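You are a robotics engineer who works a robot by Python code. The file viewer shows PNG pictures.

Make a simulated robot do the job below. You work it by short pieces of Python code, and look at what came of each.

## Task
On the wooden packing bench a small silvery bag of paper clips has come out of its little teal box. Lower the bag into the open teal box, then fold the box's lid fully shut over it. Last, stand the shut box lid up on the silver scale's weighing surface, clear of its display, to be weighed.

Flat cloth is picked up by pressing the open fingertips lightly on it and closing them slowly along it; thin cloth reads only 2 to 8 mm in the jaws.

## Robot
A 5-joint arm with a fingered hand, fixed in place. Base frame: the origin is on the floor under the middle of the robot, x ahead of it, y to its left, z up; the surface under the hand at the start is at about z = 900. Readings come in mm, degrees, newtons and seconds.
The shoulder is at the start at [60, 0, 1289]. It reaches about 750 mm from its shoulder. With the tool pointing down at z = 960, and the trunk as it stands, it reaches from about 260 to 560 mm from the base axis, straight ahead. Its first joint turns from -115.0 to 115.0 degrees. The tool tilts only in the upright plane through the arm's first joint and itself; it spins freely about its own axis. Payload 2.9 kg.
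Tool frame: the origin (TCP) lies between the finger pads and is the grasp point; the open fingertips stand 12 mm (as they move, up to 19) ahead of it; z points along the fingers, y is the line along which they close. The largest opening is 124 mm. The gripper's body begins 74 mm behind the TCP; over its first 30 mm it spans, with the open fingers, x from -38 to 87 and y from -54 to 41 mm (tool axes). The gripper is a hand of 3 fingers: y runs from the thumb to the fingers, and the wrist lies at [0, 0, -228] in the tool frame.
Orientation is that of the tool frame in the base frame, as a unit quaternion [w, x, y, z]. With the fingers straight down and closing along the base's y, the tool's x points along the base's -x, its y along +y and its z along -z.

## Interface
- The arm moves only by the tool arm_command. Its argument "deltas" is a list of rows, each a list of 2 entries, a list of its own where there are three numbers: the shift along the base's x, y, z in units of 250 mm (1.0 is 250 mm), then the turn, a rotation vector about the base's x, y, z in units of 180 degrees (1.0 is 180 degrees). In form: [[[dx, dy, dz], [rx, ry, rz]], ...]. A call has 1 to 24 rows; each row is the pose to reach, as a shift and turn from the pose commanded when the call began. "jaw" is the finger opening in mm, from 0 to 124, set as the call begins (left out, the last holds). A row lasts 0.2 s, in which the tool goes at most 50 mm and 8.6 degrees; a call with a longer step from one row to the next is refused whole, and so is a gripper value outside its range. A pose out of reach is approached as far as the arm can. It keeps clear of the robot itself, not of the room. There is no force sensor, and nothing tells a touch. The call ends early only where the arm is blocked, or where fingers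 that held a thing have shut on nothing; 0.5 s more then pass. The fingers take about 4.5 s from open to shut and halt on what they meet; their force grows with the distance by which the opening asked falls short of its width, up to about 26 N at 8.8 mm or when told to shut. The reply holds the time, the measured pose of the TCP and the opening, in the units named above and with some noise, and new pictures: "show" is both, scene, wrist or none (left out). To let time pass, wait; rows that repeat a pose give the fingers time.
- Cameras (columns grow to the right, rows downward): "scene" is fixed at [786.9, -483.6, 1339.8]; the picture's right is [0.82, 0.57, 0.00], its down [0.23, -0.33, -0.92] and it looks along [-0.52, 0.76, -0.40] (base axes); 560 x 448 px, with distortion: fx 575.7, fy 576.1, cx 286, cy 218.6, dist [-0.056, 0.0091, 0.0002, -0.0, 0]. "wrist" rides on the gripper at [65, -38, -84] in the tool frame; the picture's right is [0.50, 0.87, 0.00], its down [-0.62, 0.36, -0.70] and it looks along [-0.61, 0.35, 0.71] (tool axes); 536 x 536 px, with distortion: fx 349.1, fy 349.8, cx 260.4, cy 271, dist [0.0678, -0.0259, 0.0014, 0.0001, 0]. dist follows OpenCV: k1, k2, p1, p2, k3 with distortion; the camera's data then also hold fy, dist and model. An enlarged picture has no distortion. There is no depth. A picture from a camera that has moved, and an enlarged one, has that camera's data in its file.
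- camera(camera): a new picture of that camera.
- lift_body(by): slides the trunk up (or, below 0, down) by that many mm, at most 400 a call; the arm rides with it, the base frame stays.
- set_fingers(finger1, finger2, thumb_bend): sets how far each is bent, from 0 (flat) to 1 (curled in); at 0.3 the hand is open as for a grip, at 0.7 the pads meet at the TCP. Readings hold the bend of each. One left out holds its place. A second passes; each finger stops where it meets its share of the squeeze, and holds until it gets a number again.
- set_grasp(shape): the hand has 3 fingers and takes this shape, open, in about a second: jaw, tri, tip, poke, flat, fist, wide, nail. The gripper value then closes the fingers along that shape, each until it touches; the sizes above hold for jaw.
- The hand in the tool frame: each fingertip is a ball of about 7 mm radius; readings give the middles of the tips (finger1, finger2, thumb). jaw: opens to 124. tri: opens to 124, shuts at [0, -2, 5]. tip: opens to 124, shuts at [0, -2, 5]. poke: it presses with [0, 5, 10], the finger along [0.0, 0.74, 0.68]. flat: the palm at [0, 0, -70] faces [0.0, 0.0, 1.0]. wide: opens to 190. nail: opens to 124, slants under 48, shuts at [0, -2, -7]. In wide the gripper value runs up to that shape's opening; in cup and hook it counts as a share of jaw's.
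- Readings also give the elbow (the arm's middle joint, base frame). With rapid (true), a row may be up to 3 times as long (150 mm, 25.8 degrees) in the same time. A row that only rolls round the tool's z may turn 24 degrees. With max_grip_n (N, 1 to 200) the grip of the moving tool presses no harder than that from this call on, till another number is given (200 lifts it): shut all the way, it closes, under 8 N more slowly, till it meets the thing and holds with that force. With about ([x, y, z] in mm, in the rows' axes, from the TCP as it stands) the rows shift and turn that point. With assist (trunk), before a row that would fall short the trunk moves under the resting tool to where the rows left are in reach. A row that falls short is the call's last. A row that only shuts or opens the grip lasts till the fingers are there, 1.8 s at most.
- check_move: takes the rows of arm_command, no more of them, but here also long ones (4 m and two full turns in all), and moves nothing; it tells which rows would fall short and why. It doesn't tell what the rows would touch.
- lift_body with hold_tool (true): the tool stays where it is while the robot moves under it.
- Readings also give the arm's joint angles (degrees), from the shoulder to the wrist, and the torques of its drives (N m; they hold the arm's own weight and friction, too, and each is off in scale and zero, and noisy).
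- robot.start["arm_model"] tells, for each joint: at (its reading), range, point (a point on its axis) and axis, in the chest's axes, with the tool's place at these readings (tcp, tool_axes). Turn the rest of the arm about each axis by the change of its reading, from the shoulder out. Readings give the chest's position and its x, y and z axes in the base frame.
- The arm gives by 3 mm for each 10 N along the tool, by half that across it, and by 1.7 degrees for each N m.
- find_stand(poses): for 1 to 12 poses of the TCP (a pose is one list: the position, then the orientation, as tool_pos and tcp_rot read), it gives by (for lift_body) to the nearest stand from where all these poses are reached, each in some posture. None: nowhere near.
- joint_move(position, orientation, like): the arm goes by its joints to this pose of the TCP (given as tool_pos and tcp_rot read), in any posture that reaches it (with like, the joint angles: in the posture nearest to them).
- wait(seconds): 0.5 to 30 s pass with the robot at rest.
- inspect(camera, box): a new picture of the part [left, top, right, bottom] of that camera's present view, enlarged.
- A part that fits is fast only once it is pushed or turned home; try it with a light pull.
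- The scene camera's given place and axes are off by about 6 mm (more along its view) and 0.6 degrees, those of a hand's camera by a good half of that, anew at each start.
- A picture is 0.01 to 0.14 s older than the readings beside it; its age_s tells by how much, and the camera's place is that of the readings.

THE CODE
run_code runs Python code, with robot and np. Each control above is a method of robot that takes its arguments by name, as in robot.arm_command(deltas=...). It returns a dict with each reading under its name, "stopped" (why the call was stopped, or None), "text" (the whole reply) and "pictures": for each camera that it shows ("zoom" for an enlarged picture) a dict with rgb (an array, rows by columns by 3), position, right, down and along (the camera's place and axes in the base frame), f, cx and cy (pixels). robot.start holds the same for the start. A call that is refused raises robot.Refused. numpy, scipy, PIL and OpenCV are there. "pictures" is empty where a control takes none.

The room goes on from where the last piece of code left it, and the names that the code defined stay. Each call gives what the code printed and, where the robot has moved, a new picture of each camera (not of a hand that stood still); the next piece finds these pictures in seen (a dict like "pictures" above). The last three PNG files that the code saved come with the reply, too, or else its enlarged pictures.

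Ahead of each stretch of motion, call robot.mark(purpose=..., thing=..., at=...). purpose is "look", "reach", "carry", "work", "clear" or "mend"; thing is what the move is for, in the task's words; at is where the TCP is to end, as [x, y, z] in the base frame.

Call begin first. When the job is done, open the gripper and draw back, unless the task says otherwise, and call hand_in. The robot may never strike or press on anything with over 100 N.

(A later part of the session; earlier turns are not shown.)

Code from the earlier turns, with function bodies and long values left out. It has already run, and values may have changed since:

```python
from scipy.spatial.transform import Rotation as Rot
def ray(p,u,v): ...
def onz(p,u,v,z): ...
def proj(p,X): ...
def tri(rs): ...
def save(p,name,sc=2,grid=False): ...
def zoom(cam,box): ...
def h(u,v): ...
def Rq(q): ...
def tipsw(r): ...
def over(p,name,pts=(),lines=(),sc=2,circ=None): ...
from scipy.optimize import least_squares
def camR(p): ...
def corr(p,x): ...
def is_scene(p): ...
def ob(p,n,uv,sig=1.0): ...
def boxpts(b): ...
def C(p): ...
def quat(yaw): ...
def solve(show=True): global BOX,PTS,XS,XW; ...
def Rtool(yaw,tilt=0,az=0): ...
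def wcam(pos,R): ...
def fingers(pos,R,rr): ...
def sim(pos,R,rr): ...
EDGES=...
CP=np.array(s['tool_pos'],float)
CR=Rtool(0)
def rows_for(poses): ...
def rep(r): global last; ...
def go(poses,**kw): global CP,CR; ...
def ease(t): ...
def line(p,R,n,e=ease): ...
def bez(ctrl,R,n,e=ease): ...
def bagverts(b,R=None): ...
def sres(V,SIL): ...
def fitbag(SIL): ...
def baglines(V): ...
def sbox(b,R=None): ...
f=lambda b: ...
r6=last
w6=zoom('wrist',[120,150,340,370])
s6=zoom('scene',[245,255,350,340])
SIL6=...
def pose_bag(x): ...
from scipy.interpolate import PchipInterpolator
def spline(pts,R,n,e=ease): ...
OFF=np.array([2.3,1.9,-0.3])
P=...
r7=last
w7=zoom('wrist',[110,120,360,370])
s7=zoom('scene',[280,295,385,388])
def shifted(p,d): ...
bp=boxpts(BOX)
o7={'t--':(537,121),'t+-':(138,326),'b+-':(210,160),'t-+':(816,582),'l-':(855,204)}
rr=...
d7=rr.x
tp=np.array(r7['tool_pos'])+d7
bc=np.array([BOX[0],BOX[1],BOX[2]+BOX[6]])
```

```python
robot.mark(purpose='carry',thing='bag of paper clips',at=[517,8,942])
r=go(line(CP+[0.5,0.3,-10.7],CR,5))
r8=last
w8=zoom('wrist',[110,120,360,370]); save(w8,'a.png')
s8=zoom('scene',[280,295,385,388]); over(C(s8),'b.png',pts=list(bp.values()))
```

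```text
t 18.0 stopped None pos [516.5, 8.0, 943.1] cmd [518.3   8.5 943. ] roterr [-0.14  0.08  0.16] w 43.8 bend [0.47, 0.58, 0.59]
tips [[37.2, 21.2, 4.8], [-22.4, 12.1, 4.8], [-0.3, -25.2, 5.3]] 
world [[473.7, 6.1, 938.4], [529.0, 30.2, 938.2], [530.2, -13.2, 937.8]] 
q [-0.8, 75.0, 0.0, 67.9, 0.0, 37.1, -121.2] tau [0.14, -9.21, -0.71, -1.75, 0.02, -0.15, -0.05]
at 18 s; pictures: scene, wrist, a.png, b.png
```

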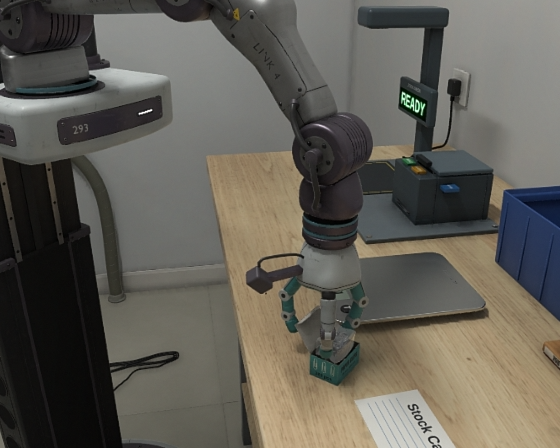

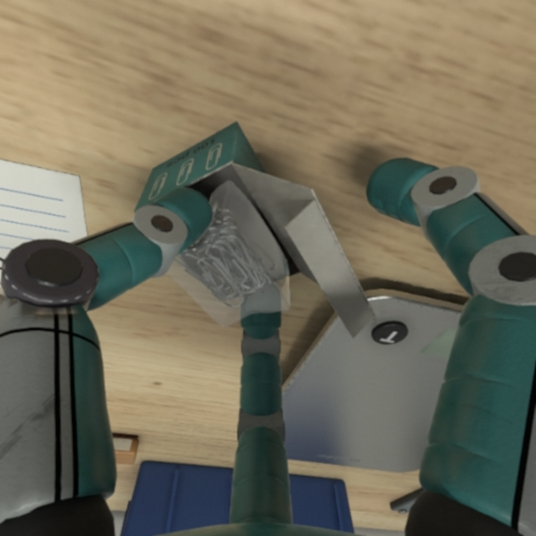

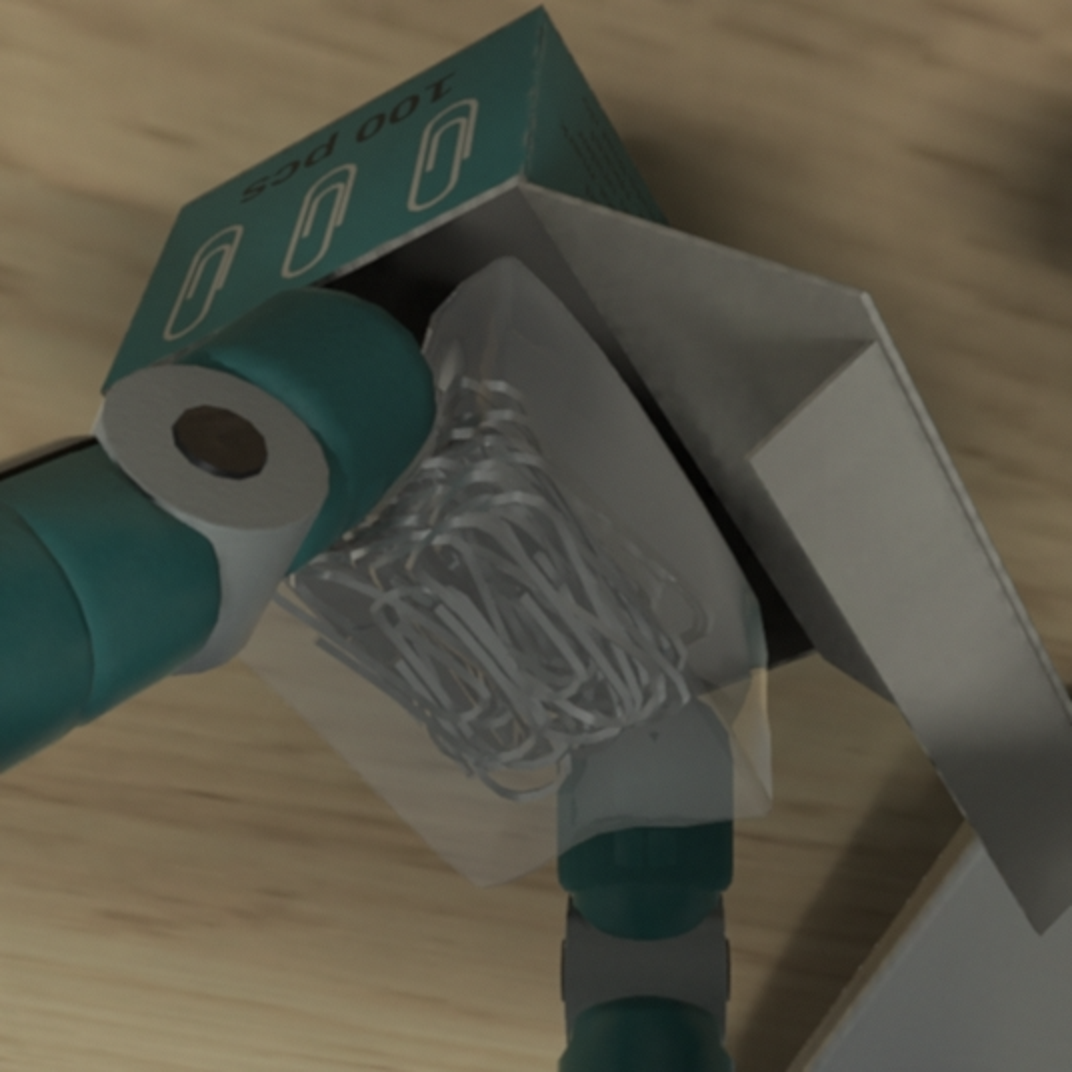

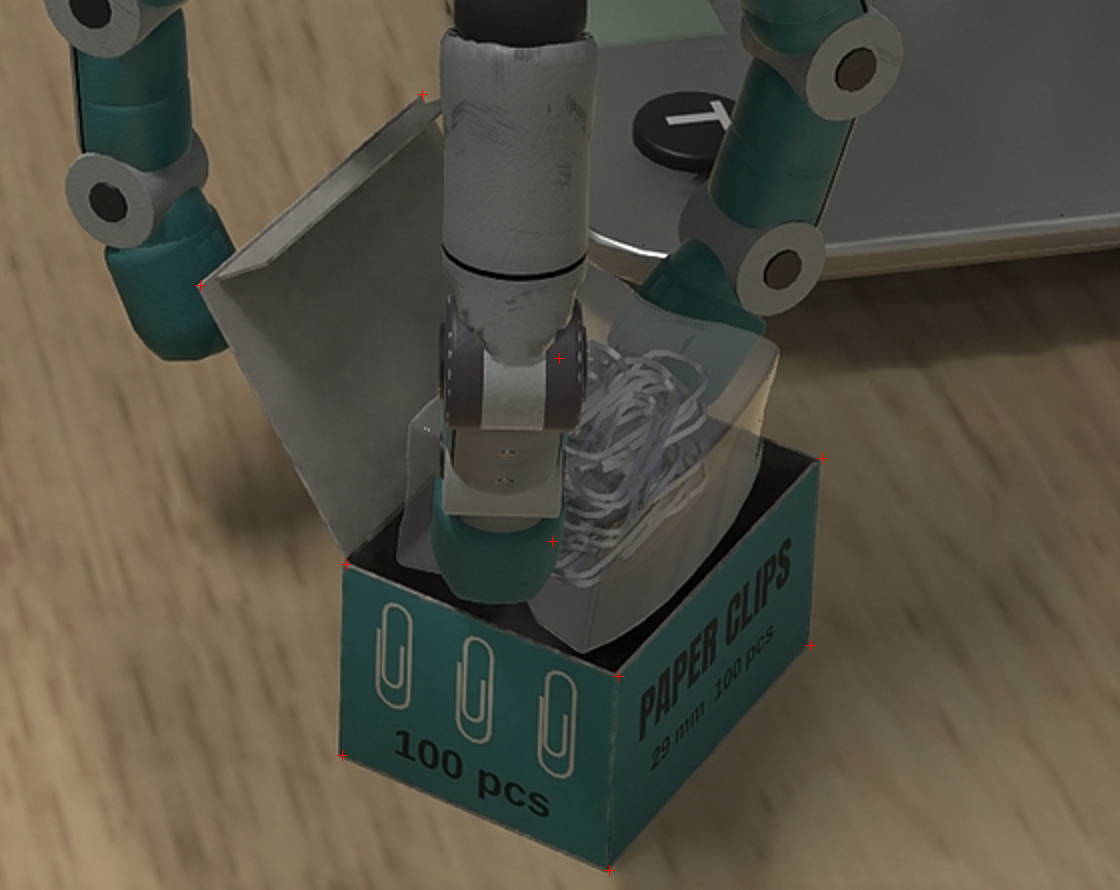

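```python
robot.mark(purpose='clear',thing='bag of paper clips',at=[513.5,8,942.5])
r=go([(CP+d,CR) for d in np.array([(-1.3,0,-0.7),(-2.4,0,-0.7),(-3,0,-0.6),(-3.2,0,-0.3),(-3.2,0,0)])],jaw=70)
r9=last
w9=zoom('wrist',[110,110,360,360]); save(w9,'a.png')
s9=zoom('scene',[280,295,385,388]); over(C(s9),'b.png',pts=list(bp.values()))
```

```text
t 19.2 stopped None pos [512.6, 8.4, 943.0] cmd [515.1   8.5 943. ] roterr [-0.14  0.08  0.16] w 70.8 bend [0.47, 0.47, 0.47]
tips [[36.2, 20.5, 4.6], [-36.8, 20.8, 5.0], [-0.4, -42.1, 4.4]] 
world [[471.0, 6.5, 938.5], [532.7, 45.6, 937.9], [535.3, -27.0, 938.7]] 
q [-0.9, 74.6, 0.0, 69.3, 0.0, 36.1, -121.1] tau [0.0, -8.98, -0.61, -1.89, 0.03, -0.14, -0.08]
at 20 s; pictures: scene, wrist, a.png, b.png
```

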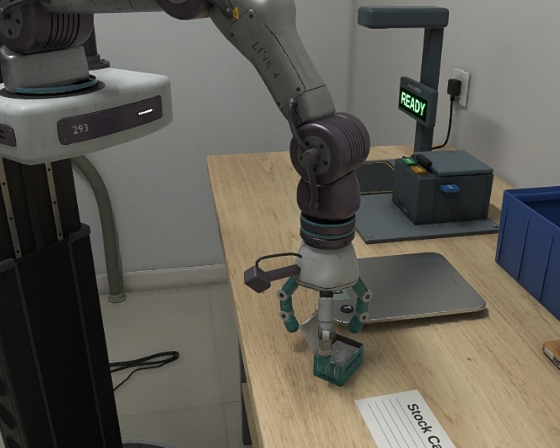

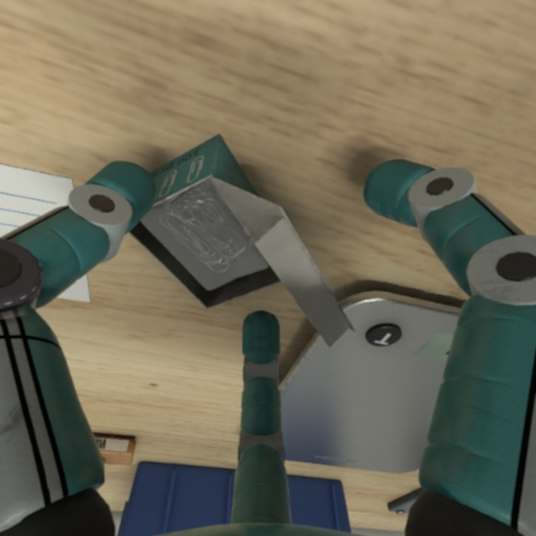

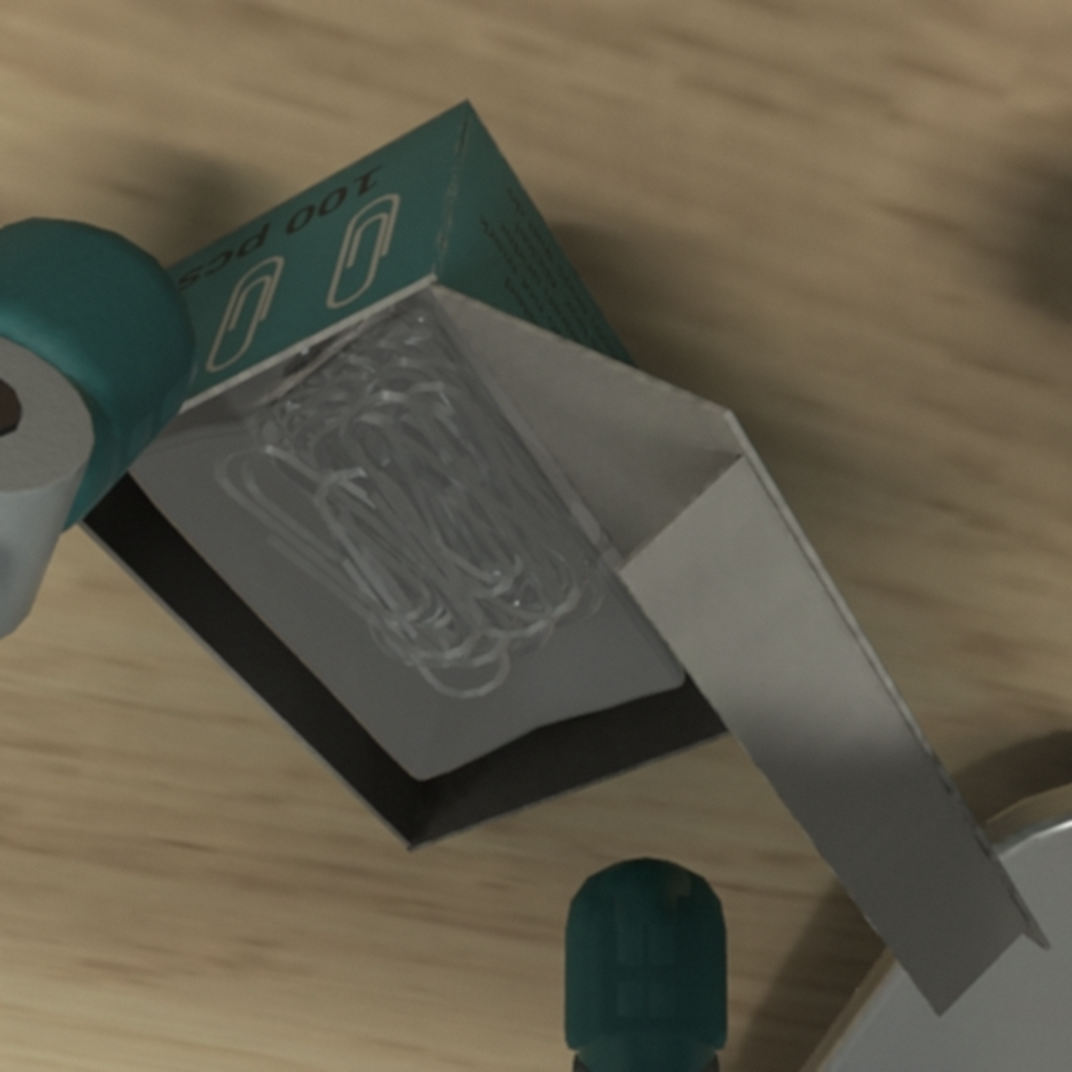

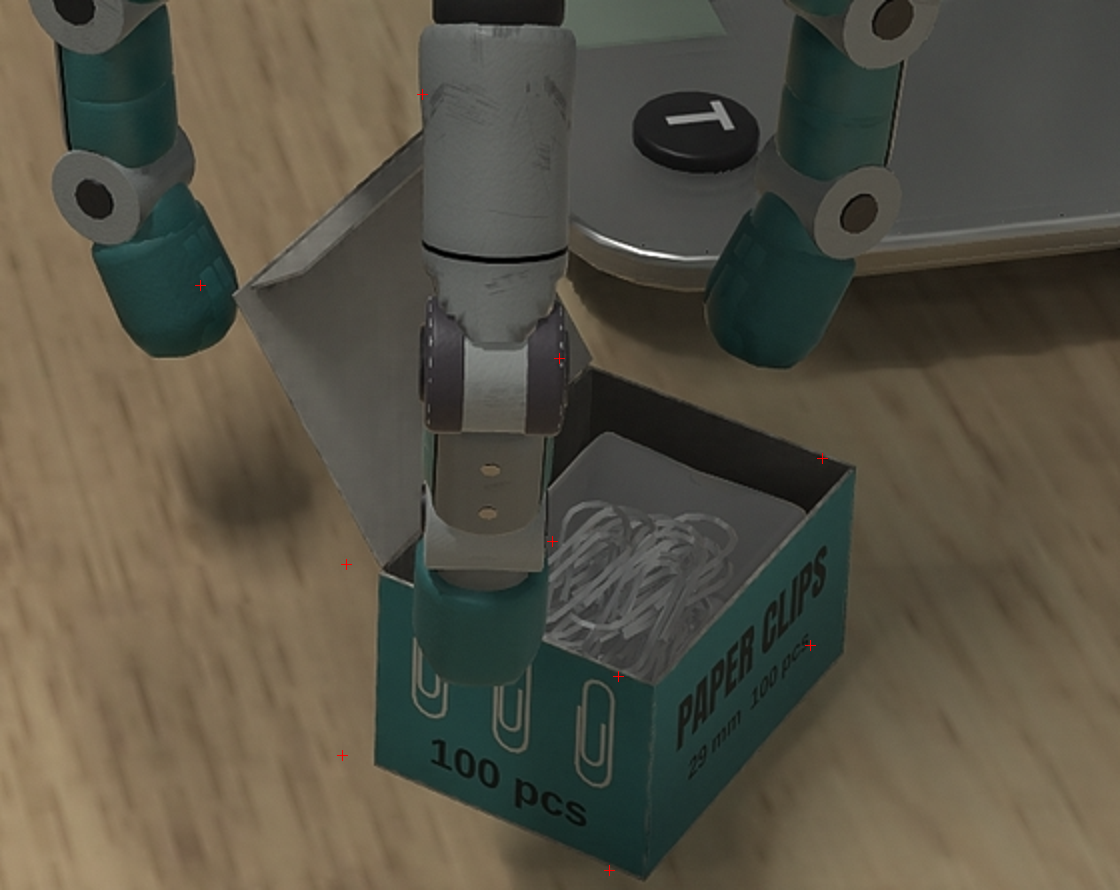

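```python
def fitbox(sobs,wobs=None,z=None,B0=None,fitang=True):
    B0=BOX if B0 is None else B0
    def mk(x):
        b=B0.copy(); b[0],b[1],b[3],b[7]=x[:4]
        if z is not None: b[2]=z
        return b
    def f(x):
        q=boxpts(mk(x)); res=[x[4:7]*1.0,[(x[3]-B0[7])*1e-3]]
        for p,o in sobs: res+=[proj(C(p),q[k])[0]-h(*uv) for k,uv in o.items()]
        if wobs: res+=[(proj(shifted(wobs[0],x[4:7]),q[k])[0]-h(*uv))*.7 for k,uv in wobs[1].items()]
        return np.concatenate(res)
    rr=least_squares(f,[B0[0],B0[1],B0[3],B0[7],0,0,0]); print('box',mk(rr.x),'dcam',rr.x[4:],'rms',np.sqrt(np.mean(rr.fun**2)))
    return mk(rr.x),rr.x[4:]
B9,d9=fitbox([(s9,{'b--':(375,765),'b+-':(645,880),'b++':(844,653),'t--':(380,572),'t+-':(653,685),'t++':(856,467),'t-+':(592,365),'l-':(233,296)})],
  (w9,{'b--':(467,99),'t--':(433,275),'t++':(410,850),'l-':(730,408),'l+':(1050,947)}))
bc=np.array([B9[0],B9[1],B9[2]+B9[6]])
print('bag t++',tri([ray(C(s9),*h(806,510)),ray(shifted(w9,d9),*h(422,780))])[0]-bc,'t-+',tri([ray(C(s9),*h(607,431)),ray(shifted(w9,d9),*h(686,682))])[0]-bc)
```

```text
box [534.45   8.49 900.23   0.27  37.81  51.66  28.81 124.01  38.65] dcam [-0.09 -0.15 -0.41] rms 0.43470181081768566
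bag t++ [14.83 21.49 -5.07] t-+ [-14.17  22.32  -5.57]
at 20 s; pictures: none, as the robot has not moved
```

```python
OFF=np.array([1.9,0.3,0.4])
F1=np.array([36.3,21.0,5.0])
def hinge(B): return np.array([B[0]-B[4]/2,B[1],B[2]+B[6]+0.4])
def foldpose(th,sl,tilt,B,yaw=32):
    a=np.radians(th); ball=hinge(B)+sl*np.array([np.cos(a),0,np.sin(a)])+7.5*np.array([-np.sin(a),0,np.cos(a)])
    R=Rtool(yaw,tilt,1.0)
    return (ball-R.apply(F1)+OFF,R)
plan=[(158,42,0.1),(151,39,.4),(142,36,.8),(133,34,1.4),(124,33,2),(115,31.8,2.8),(105,30.5,3.6),(95,29.2,4.5),(85,27.9,5.4),(75,26.6,6.3),(65,25.4,7.2),(55,24.4,8),(45,23.6,8.8),(36,23.2,9.4),(29,23,9.8),(25,23,10)]
P=[foldpose(*x,B9) for x in plan]
print(np.array([np.r_[p,p+R.apply(F1)-OFF] for p,R in P]),P[-1][1].apply([0,0,1]))
ck=robot.check_move(deltas=rows_for(P+[foldpose(-3,25,10,B9)]))['text']; print(ck)
if 'every row is in reach' in ck:
    robot.mark(purpose='work',thing="box's lid",at=list(map(float,foldpose(0,24,10,B9)[0]-OFF)))
    r=go(P); r10=last
    w10=zoom('wrist',[240,110,490,360]); save(w10,'a.png')
    s10=zoom('scene',[290,305,395,395]); over(C(s10),'b.png',pts=[v for k,v in boxpts(B9).items() if k[0]!='l'])
```

```text
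[[517.59  10.22 943.7  473.79   8.49 938.23]
 [521.57  10.22 947.49 477.79   8.49 941.8 ]
 [526.29  10.22 951.69 482.55   8.49 945.7 ]
 [530.54  10.22 955.62 486.87   8.49 949.2 ]
 [534.48  10.22 959.47 490.87   8.49 952.61]
 [538.82  10.22 962.54 495.3    8.49 955.1 ]
 [543.82  10.21 964.99 500.4    8.49 956.97]
 [548.81  10.21 966.56 505.52   8.49 957.88]
 [553.66  10.21 967.22 510.5    8.49 957.9 ]
 [558.19  10.21 967.06 515.18   8.49 957.08]
 [562.33  10.21 966.26 519.48   8.49 955.64]
 [566.1   10.2  964.93 523.39   8.49 953.74]
 [569.48  10.2  963.2  526.92   8.49 951.44]
 [572.33  10.2  961.33 529.9    8.49 949.15]
 [574.37  10.2  959.62 532.02   8.49 947.16]
 [575.52  10.2  958.57 533.21   8.49 945.97]] [ 0.17  0.   -0.98]
every row is in reach
fingertips at the last pose, as now bent (base frame): [[541.0, 8.0, 936.0], [602.0, 47.0, 947.0], [604.0, -27.0, 947.0]]
t 23.6 stopped None pos [573.9, 8.8, 959.0] cmd [575.52  10.2  958.57] roterr [-0.09  0.12  0.03] w 70.8 bend [0.47, 0.47, 0.47]
tips [[36.2, 20.5, 4.6], [-36.8, 20.8, 5.0], [-0.4, -42.1, 4.4]] 
world [[533.7, 7.0, 947.3], [594.6, 46.0, 957.6], [597.0, -26.7, 958.5]] 
q [-0.8, 76.4, 0.0, 60.1, 0.0, 33.6, -121.1] tau [-0.01, -8.54, -0.72, -2.39, 0.02, -0.19, -0.02]
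at 24 s; pictures: scene, wrist, a.png, b.png
```

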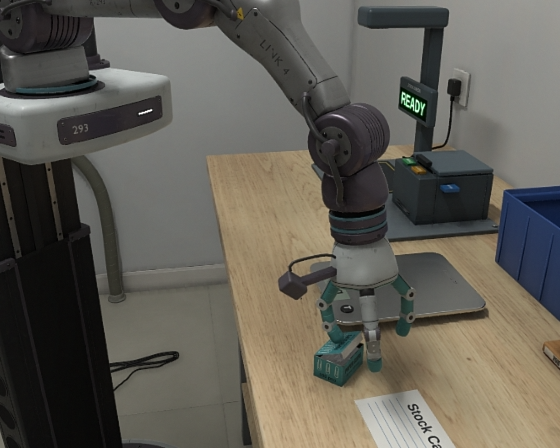

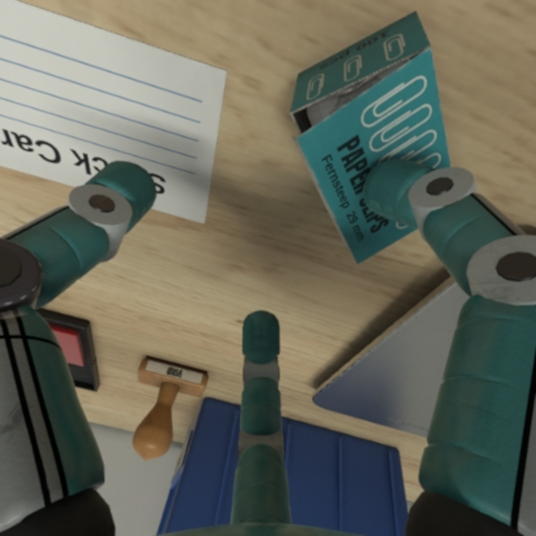

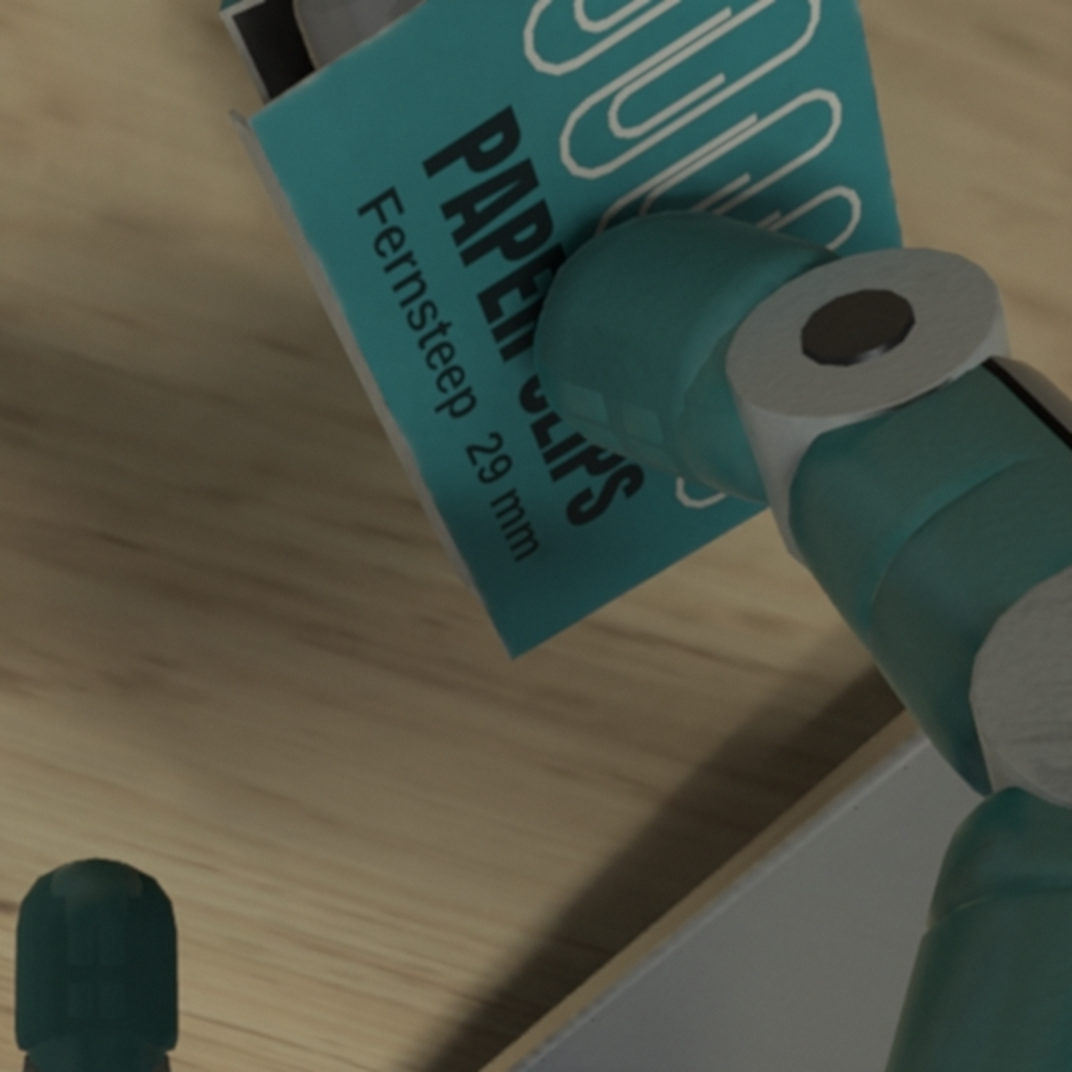

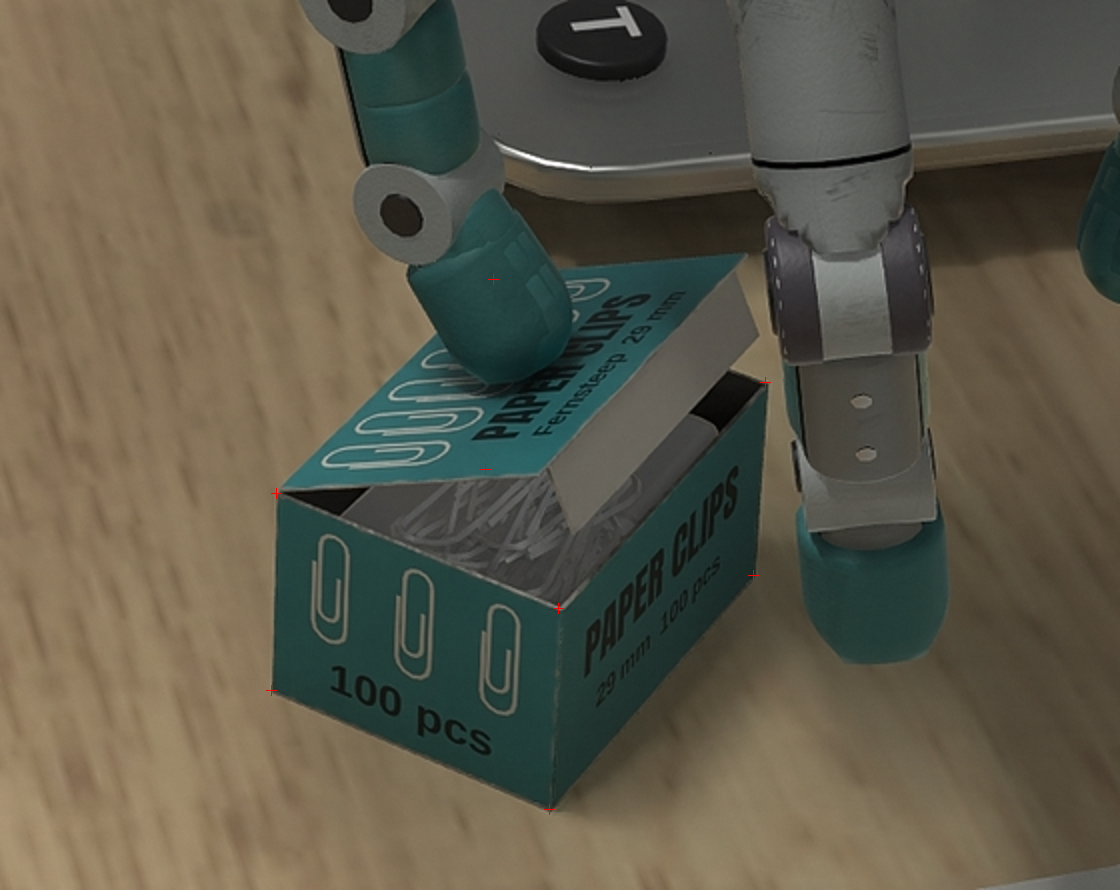

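```python
def ony(p,u,v,y):
    o,d=ray(p,u,v); return o+d*(y-o[1])/d[1]
B10,_=fitbox([(s10,{'b--':(272,691),'b+-':(550,811),'t--':(277,493),'t+-':(559,608),'t++':(768,384)})],B0=B9)
H=boxpts(B10)['t--']
for n,uv,dy in [('lid',(551,470),0),('tuck tip',(573,535),2.8),('tuck tip far',(759,335),51.66-2.8),('lid far',(745,254),51.66)]:
    X=ony(C(s10),*h(*uv),H[1]+dy)-H; print(n,X,np.hypot(X[0],X[2]),np.degrees(np.arctan2(X[2],X[0])))
```

```text
box [534.64   8.5  900.23   0.02  37.81  51.66  28.81 124.01  38.65] dcam [-0.  0. -0.] rms 0.3091324716311322
lid [35.93  0.   18.66] 40.491652569006156 27.448653020324816
tuck tip [37.67  2.8   8.62] 38.64781002447938 12.884703108040824
tuck tip far [37.55 48.86  8.65] 38.53340715085184 12.970024378561497
lid far [33.71 51.66 17.17] 37.83038863356454 26.99558635752383
at 24 s; pictures: none, as the robot has not moved
```

```python
r=go([foldpose(*x,B10) for x in [(21,23.2,10),(15,23.4,10),(10,23.6,10),(7,23.8,10)]]); r11=last
w11=zoom('wrist',[250,0,520,270]); save(w11,'a.png')
s11=zoom('scene',[295,320,388,394]); over(C(s11),'b.png',pts=[v for k,v in boxpts(B10).items() if k[0]=='b'])
```

```text
t 24.8 stopped None pos [578.6, 8.7, 953.6] cmd [580.75  10.2  952.4 ] roterr [-0.01  0.26  0.03] w 71.0 bend [0.47, 0.47, 0.47]
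tips [[36.7, 21.1, 4.8], [-36.8, 20.8, 5.0], [-0.4, -42.1, 4.4]] 
world [[537.7, 7.1, 941.7], [599.3, 45.9, 952.2], [601.7, -26.8, 953.0]] 
q [-0.9, 78.5, 0.0, 56.2, 0.0, 35.4, -121.1] tau [-0.42, -8.41, -0.64, -2.01, 0.02, -0.41, 0.0]
at 25 s; pictures: scene, wrist, a.png, b.png
```

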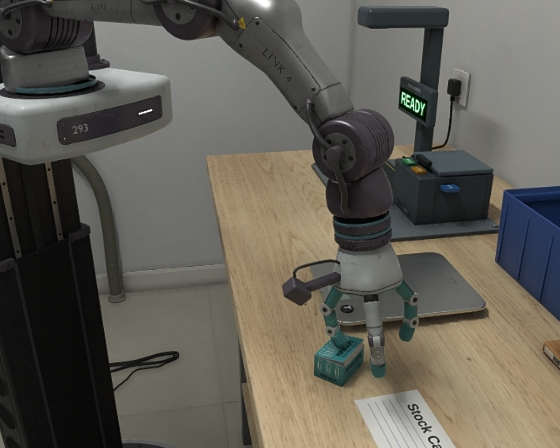

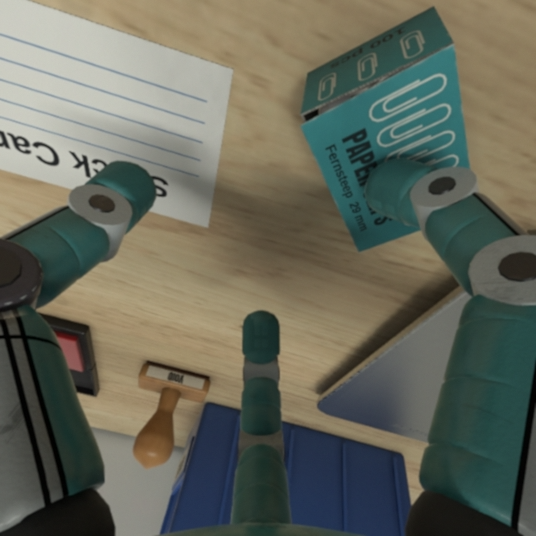

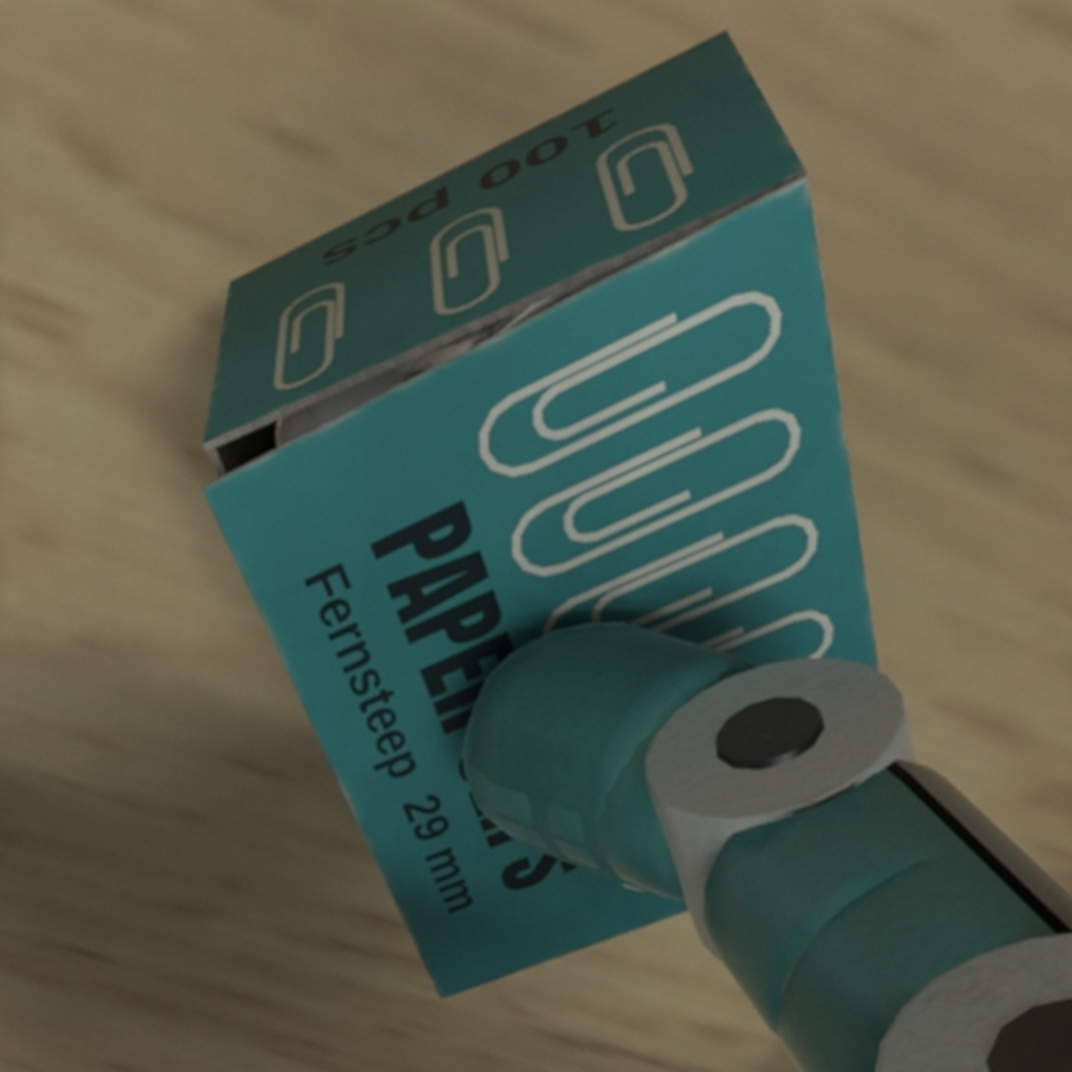

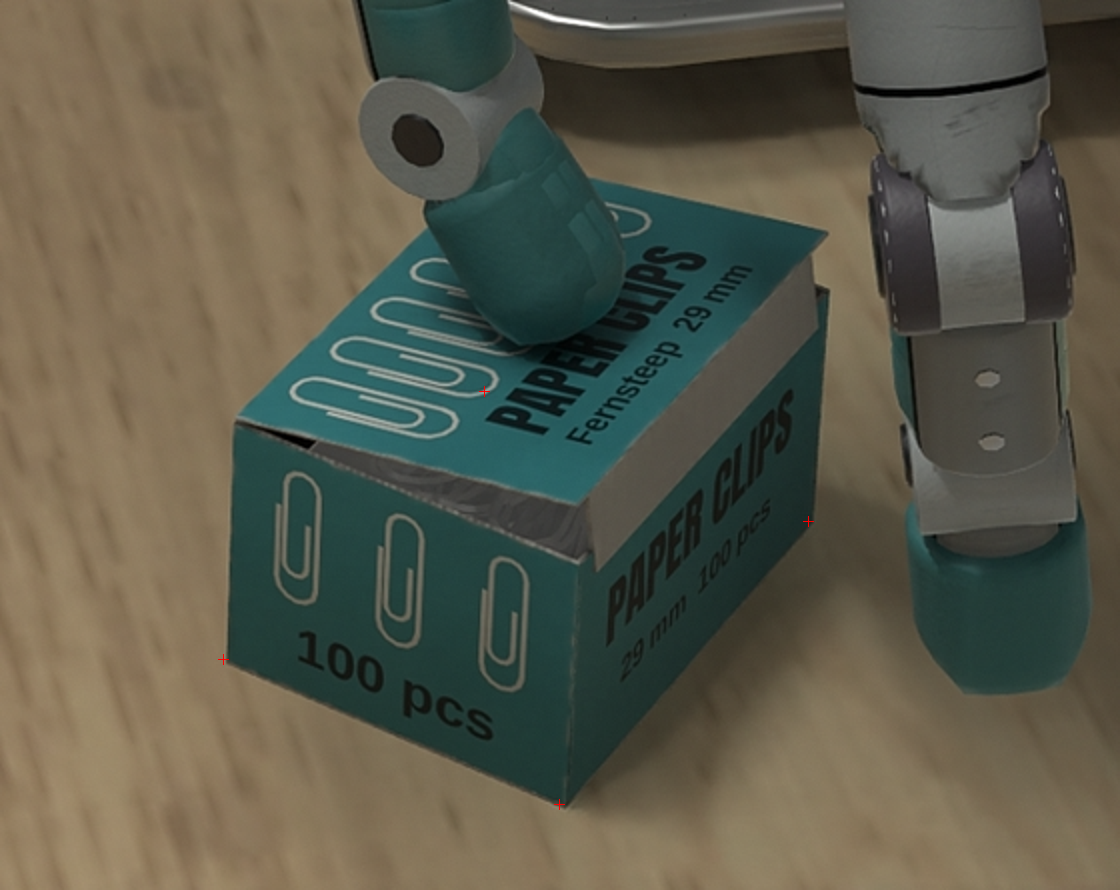

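```python
r=go([(CP+d,CR) for d in np.array([(0.6,0,-1.7),(1.2,0,-3.5),(1.4,0,-4.7),(1.4,0,-5.3)])]); r12=last
w12=zoom('wrist',[250,0,520,270]); save(w12,'a.png')
s12=zoom('scene',[295,320,388,394]); save(s12,'b.png')
```

```text
t 25.8 stopped None pos [579.5, 9.8, 950.1] cmd [582.15  10.2  947.1 ] roterr [-0.03  0.37 -0.08] w 70.7 bend [0.47, 0.47, 0.47]
tips [[35.8, 21.5, 5.7], [-36.8, 20.8, 5.0], [-0.4, -42.1, 4.4]] 
world [[539.3, 9.1, 937.5], [600.3, 46.9, 948.6], [602.5, -25.7, 949.5]] 
q [-0.9, 79.8, 0.0, 54.1, 0.0, 36.4, -121.0] tau [0.01, -8.31, -0.71, -2.45, 0.0, -0.36, -0.06]
at 26 s; pictures: scene, wrist, a.png, b.png
```

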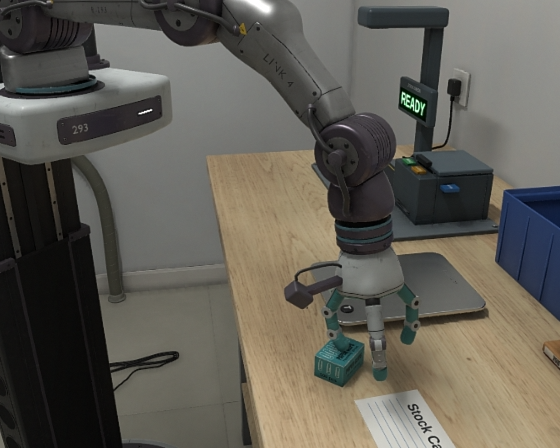

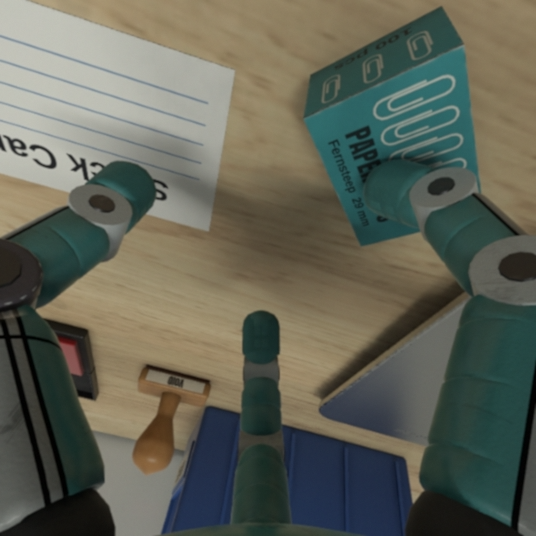

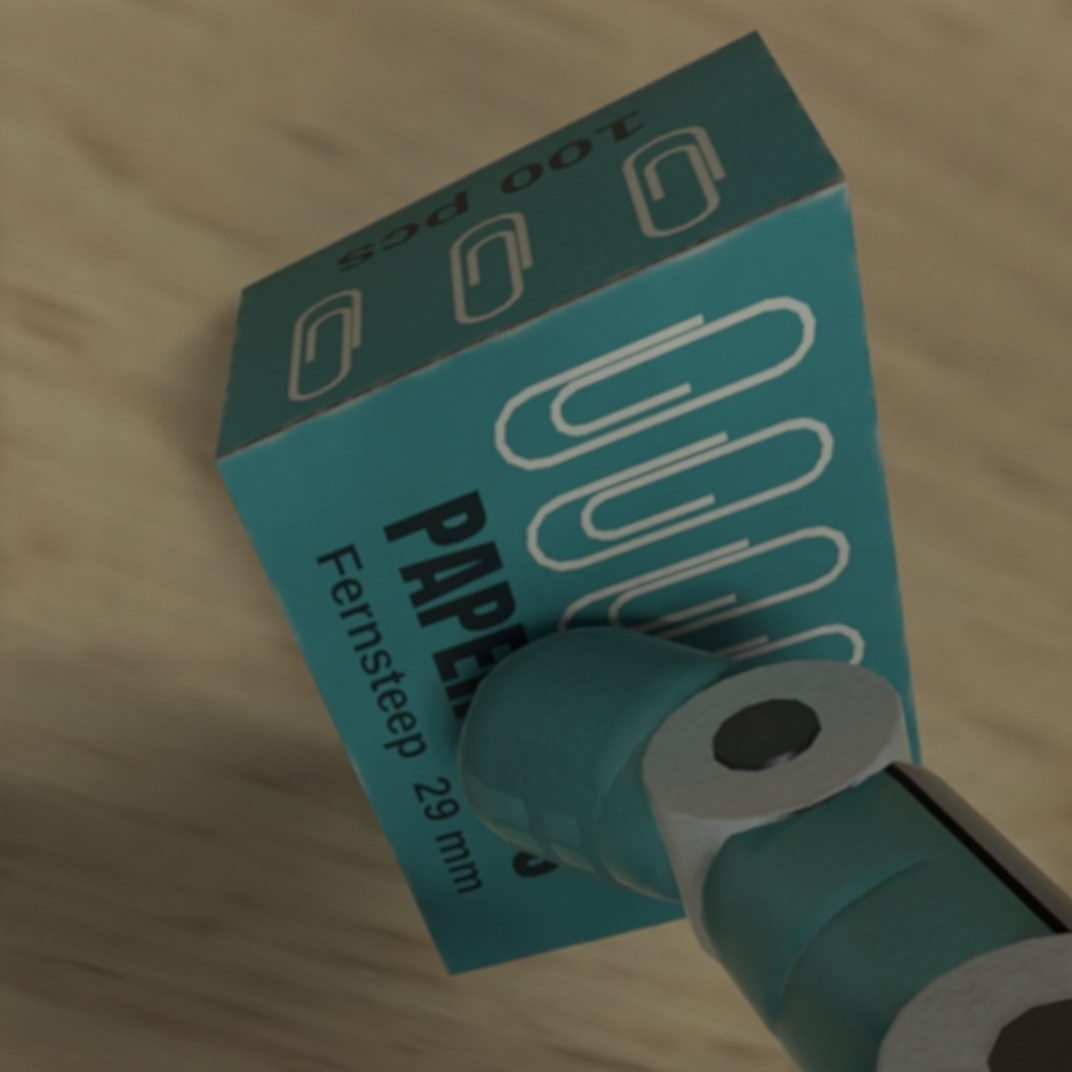

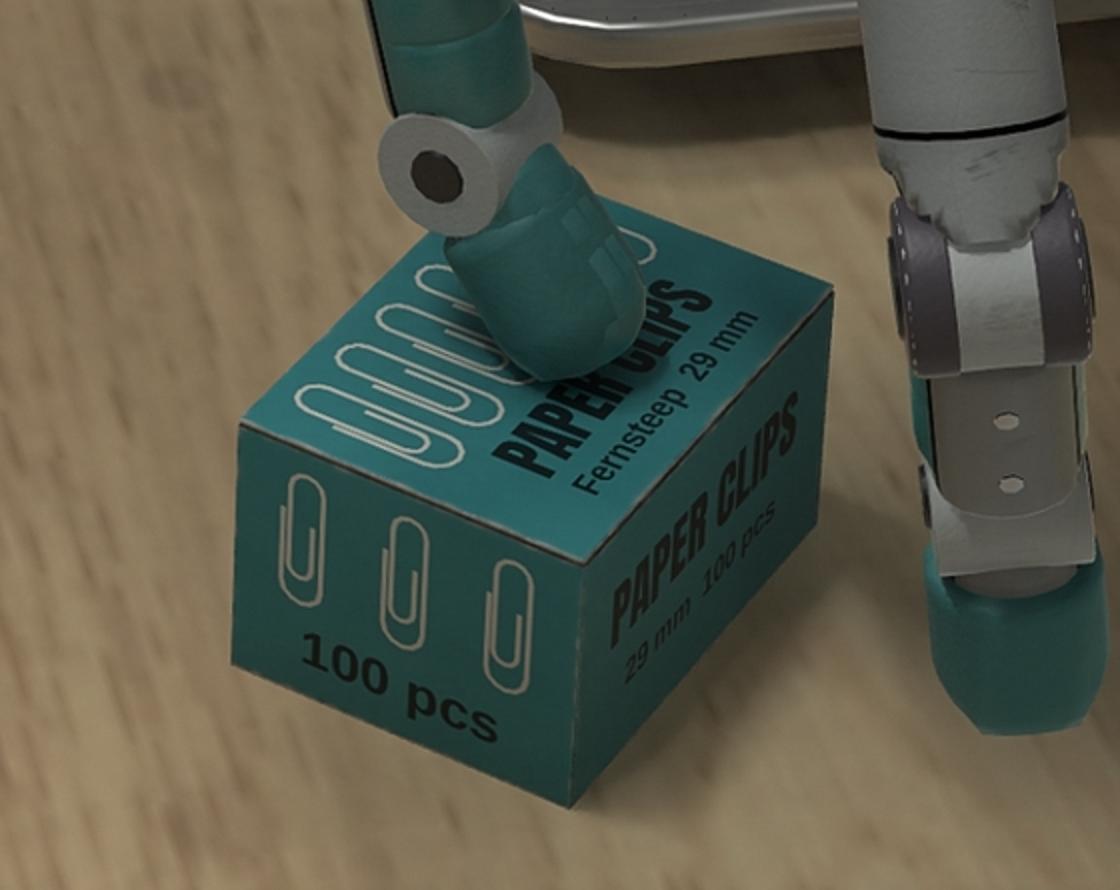

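```python
B12,_=fitbox([(s12,{'b--':(231,664),'b+-':(570,809),'b++':(818,524),'t--':(239,427),'t+-':(583,567),'t++':(833,292)})],B0=B10)
G=np.array([B12[0],B12[1]-2.9,919.5])
robot.mark(purpose='reach',thing='shut teal box',at=list(map(float,G)))
path=spline([CP+[-0.5,0,8],CP+[-12,-1,15],G+OFF+[12,1,41],G+OFF+[0,0,31]],Rtool(0),10)
us=[0,0.02,0.08,0.22,0.42,0.62,0.8,0.93,0.99,1]
dv=(Rtool(0)*CR.inv()).as_rotvec()
P=[(p,Rtool(32*(1-u),10*(1-u),1.0)) for (p,_),u in zip(path,us)]
T=np.array([[36.3,21,5],[-36.3,21,5],[0,-42,5]])
for p,R in P: print((p-OFF+R.apply(T)).round(0).tolist())
r=go(P); r13=last
w13=zoom('wrist',[120,80,400,360]); save(w13,'a.png')
s13=zoom('scene',[295,320,388,394]); save(s13,'b.png')
```

```text
box [535.76   8.37 900.23   0.25  37.81  51.66  28.81 124.01  38.65] dcam [-0.  0.  0.] rms 0.41889115883222405
[[540.0, 8.0, 936.0], [600.0, 47.0, 947.0], [603.0, -26.0, 947.0]]
[[539.0, 9.0, 941.0], [601.0, 47.0, 952.0], [602.0, -26.0, 952.0]]
[[537.0, 10.0, 946.0], [599.0, 46.0, 956.0], [599.0, -27.0, 956.0]]
[[529.0, 13.0, 951.0], [594.0, 43.0, 960.0], [588.0, -29.0, 959.0]]
[[521.0, 16.0, 952.0], [589.0, 40.0, 959.0], [575.0, -32.0, 958.0]]
[[513.0, 20.0, 953.0], [583.0, 35.0, 958.0], [561.0, -34.0, 957.0]]
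[[507.0, 23.0, 953.0], [579.0, 31.0, 956.0], [550.0, -36.0, 955.0]]
[[503.0, 25.0, 950.0], [576.0, 28.0, 951.0], [542.0, -36.0, 951.0]]
[[500.0, 26.0, 947.0], [573.0, 27.0, 947.0], [537.0, -36.0, 947.0]]
[[499.0, 26.0, 945.0], [572.0, 26.0, 945.0], [536.0, -37.0, 945.0]]
t 28.2 stopped None pos [534.8, 3.8, 952.0] cmd [537.66   5.77 950.9 ] roterr [-0.11  0.11  0.11] w 70.6 bend [0.48, 0.47, 0.47]
tips [[35.8, 21.5, 5.7], [-36.8, 20.8, 5.0], [-0.4, -42.1, 4.4]] 
world [[498.9, 25.2, 946.3], [571.5, 24.7, 946.9], [535.3, -38.3, 947.7]] 
q [-0.4, 77.4, 0.0, 58.8, 0.0, 44.0, -89.6] tau [-0.09, -9.29, -0.96, -2.02, -0.01, -0.11, -0.06]
at 28 s; pictures: scene, wrist, a.png, b.png
```

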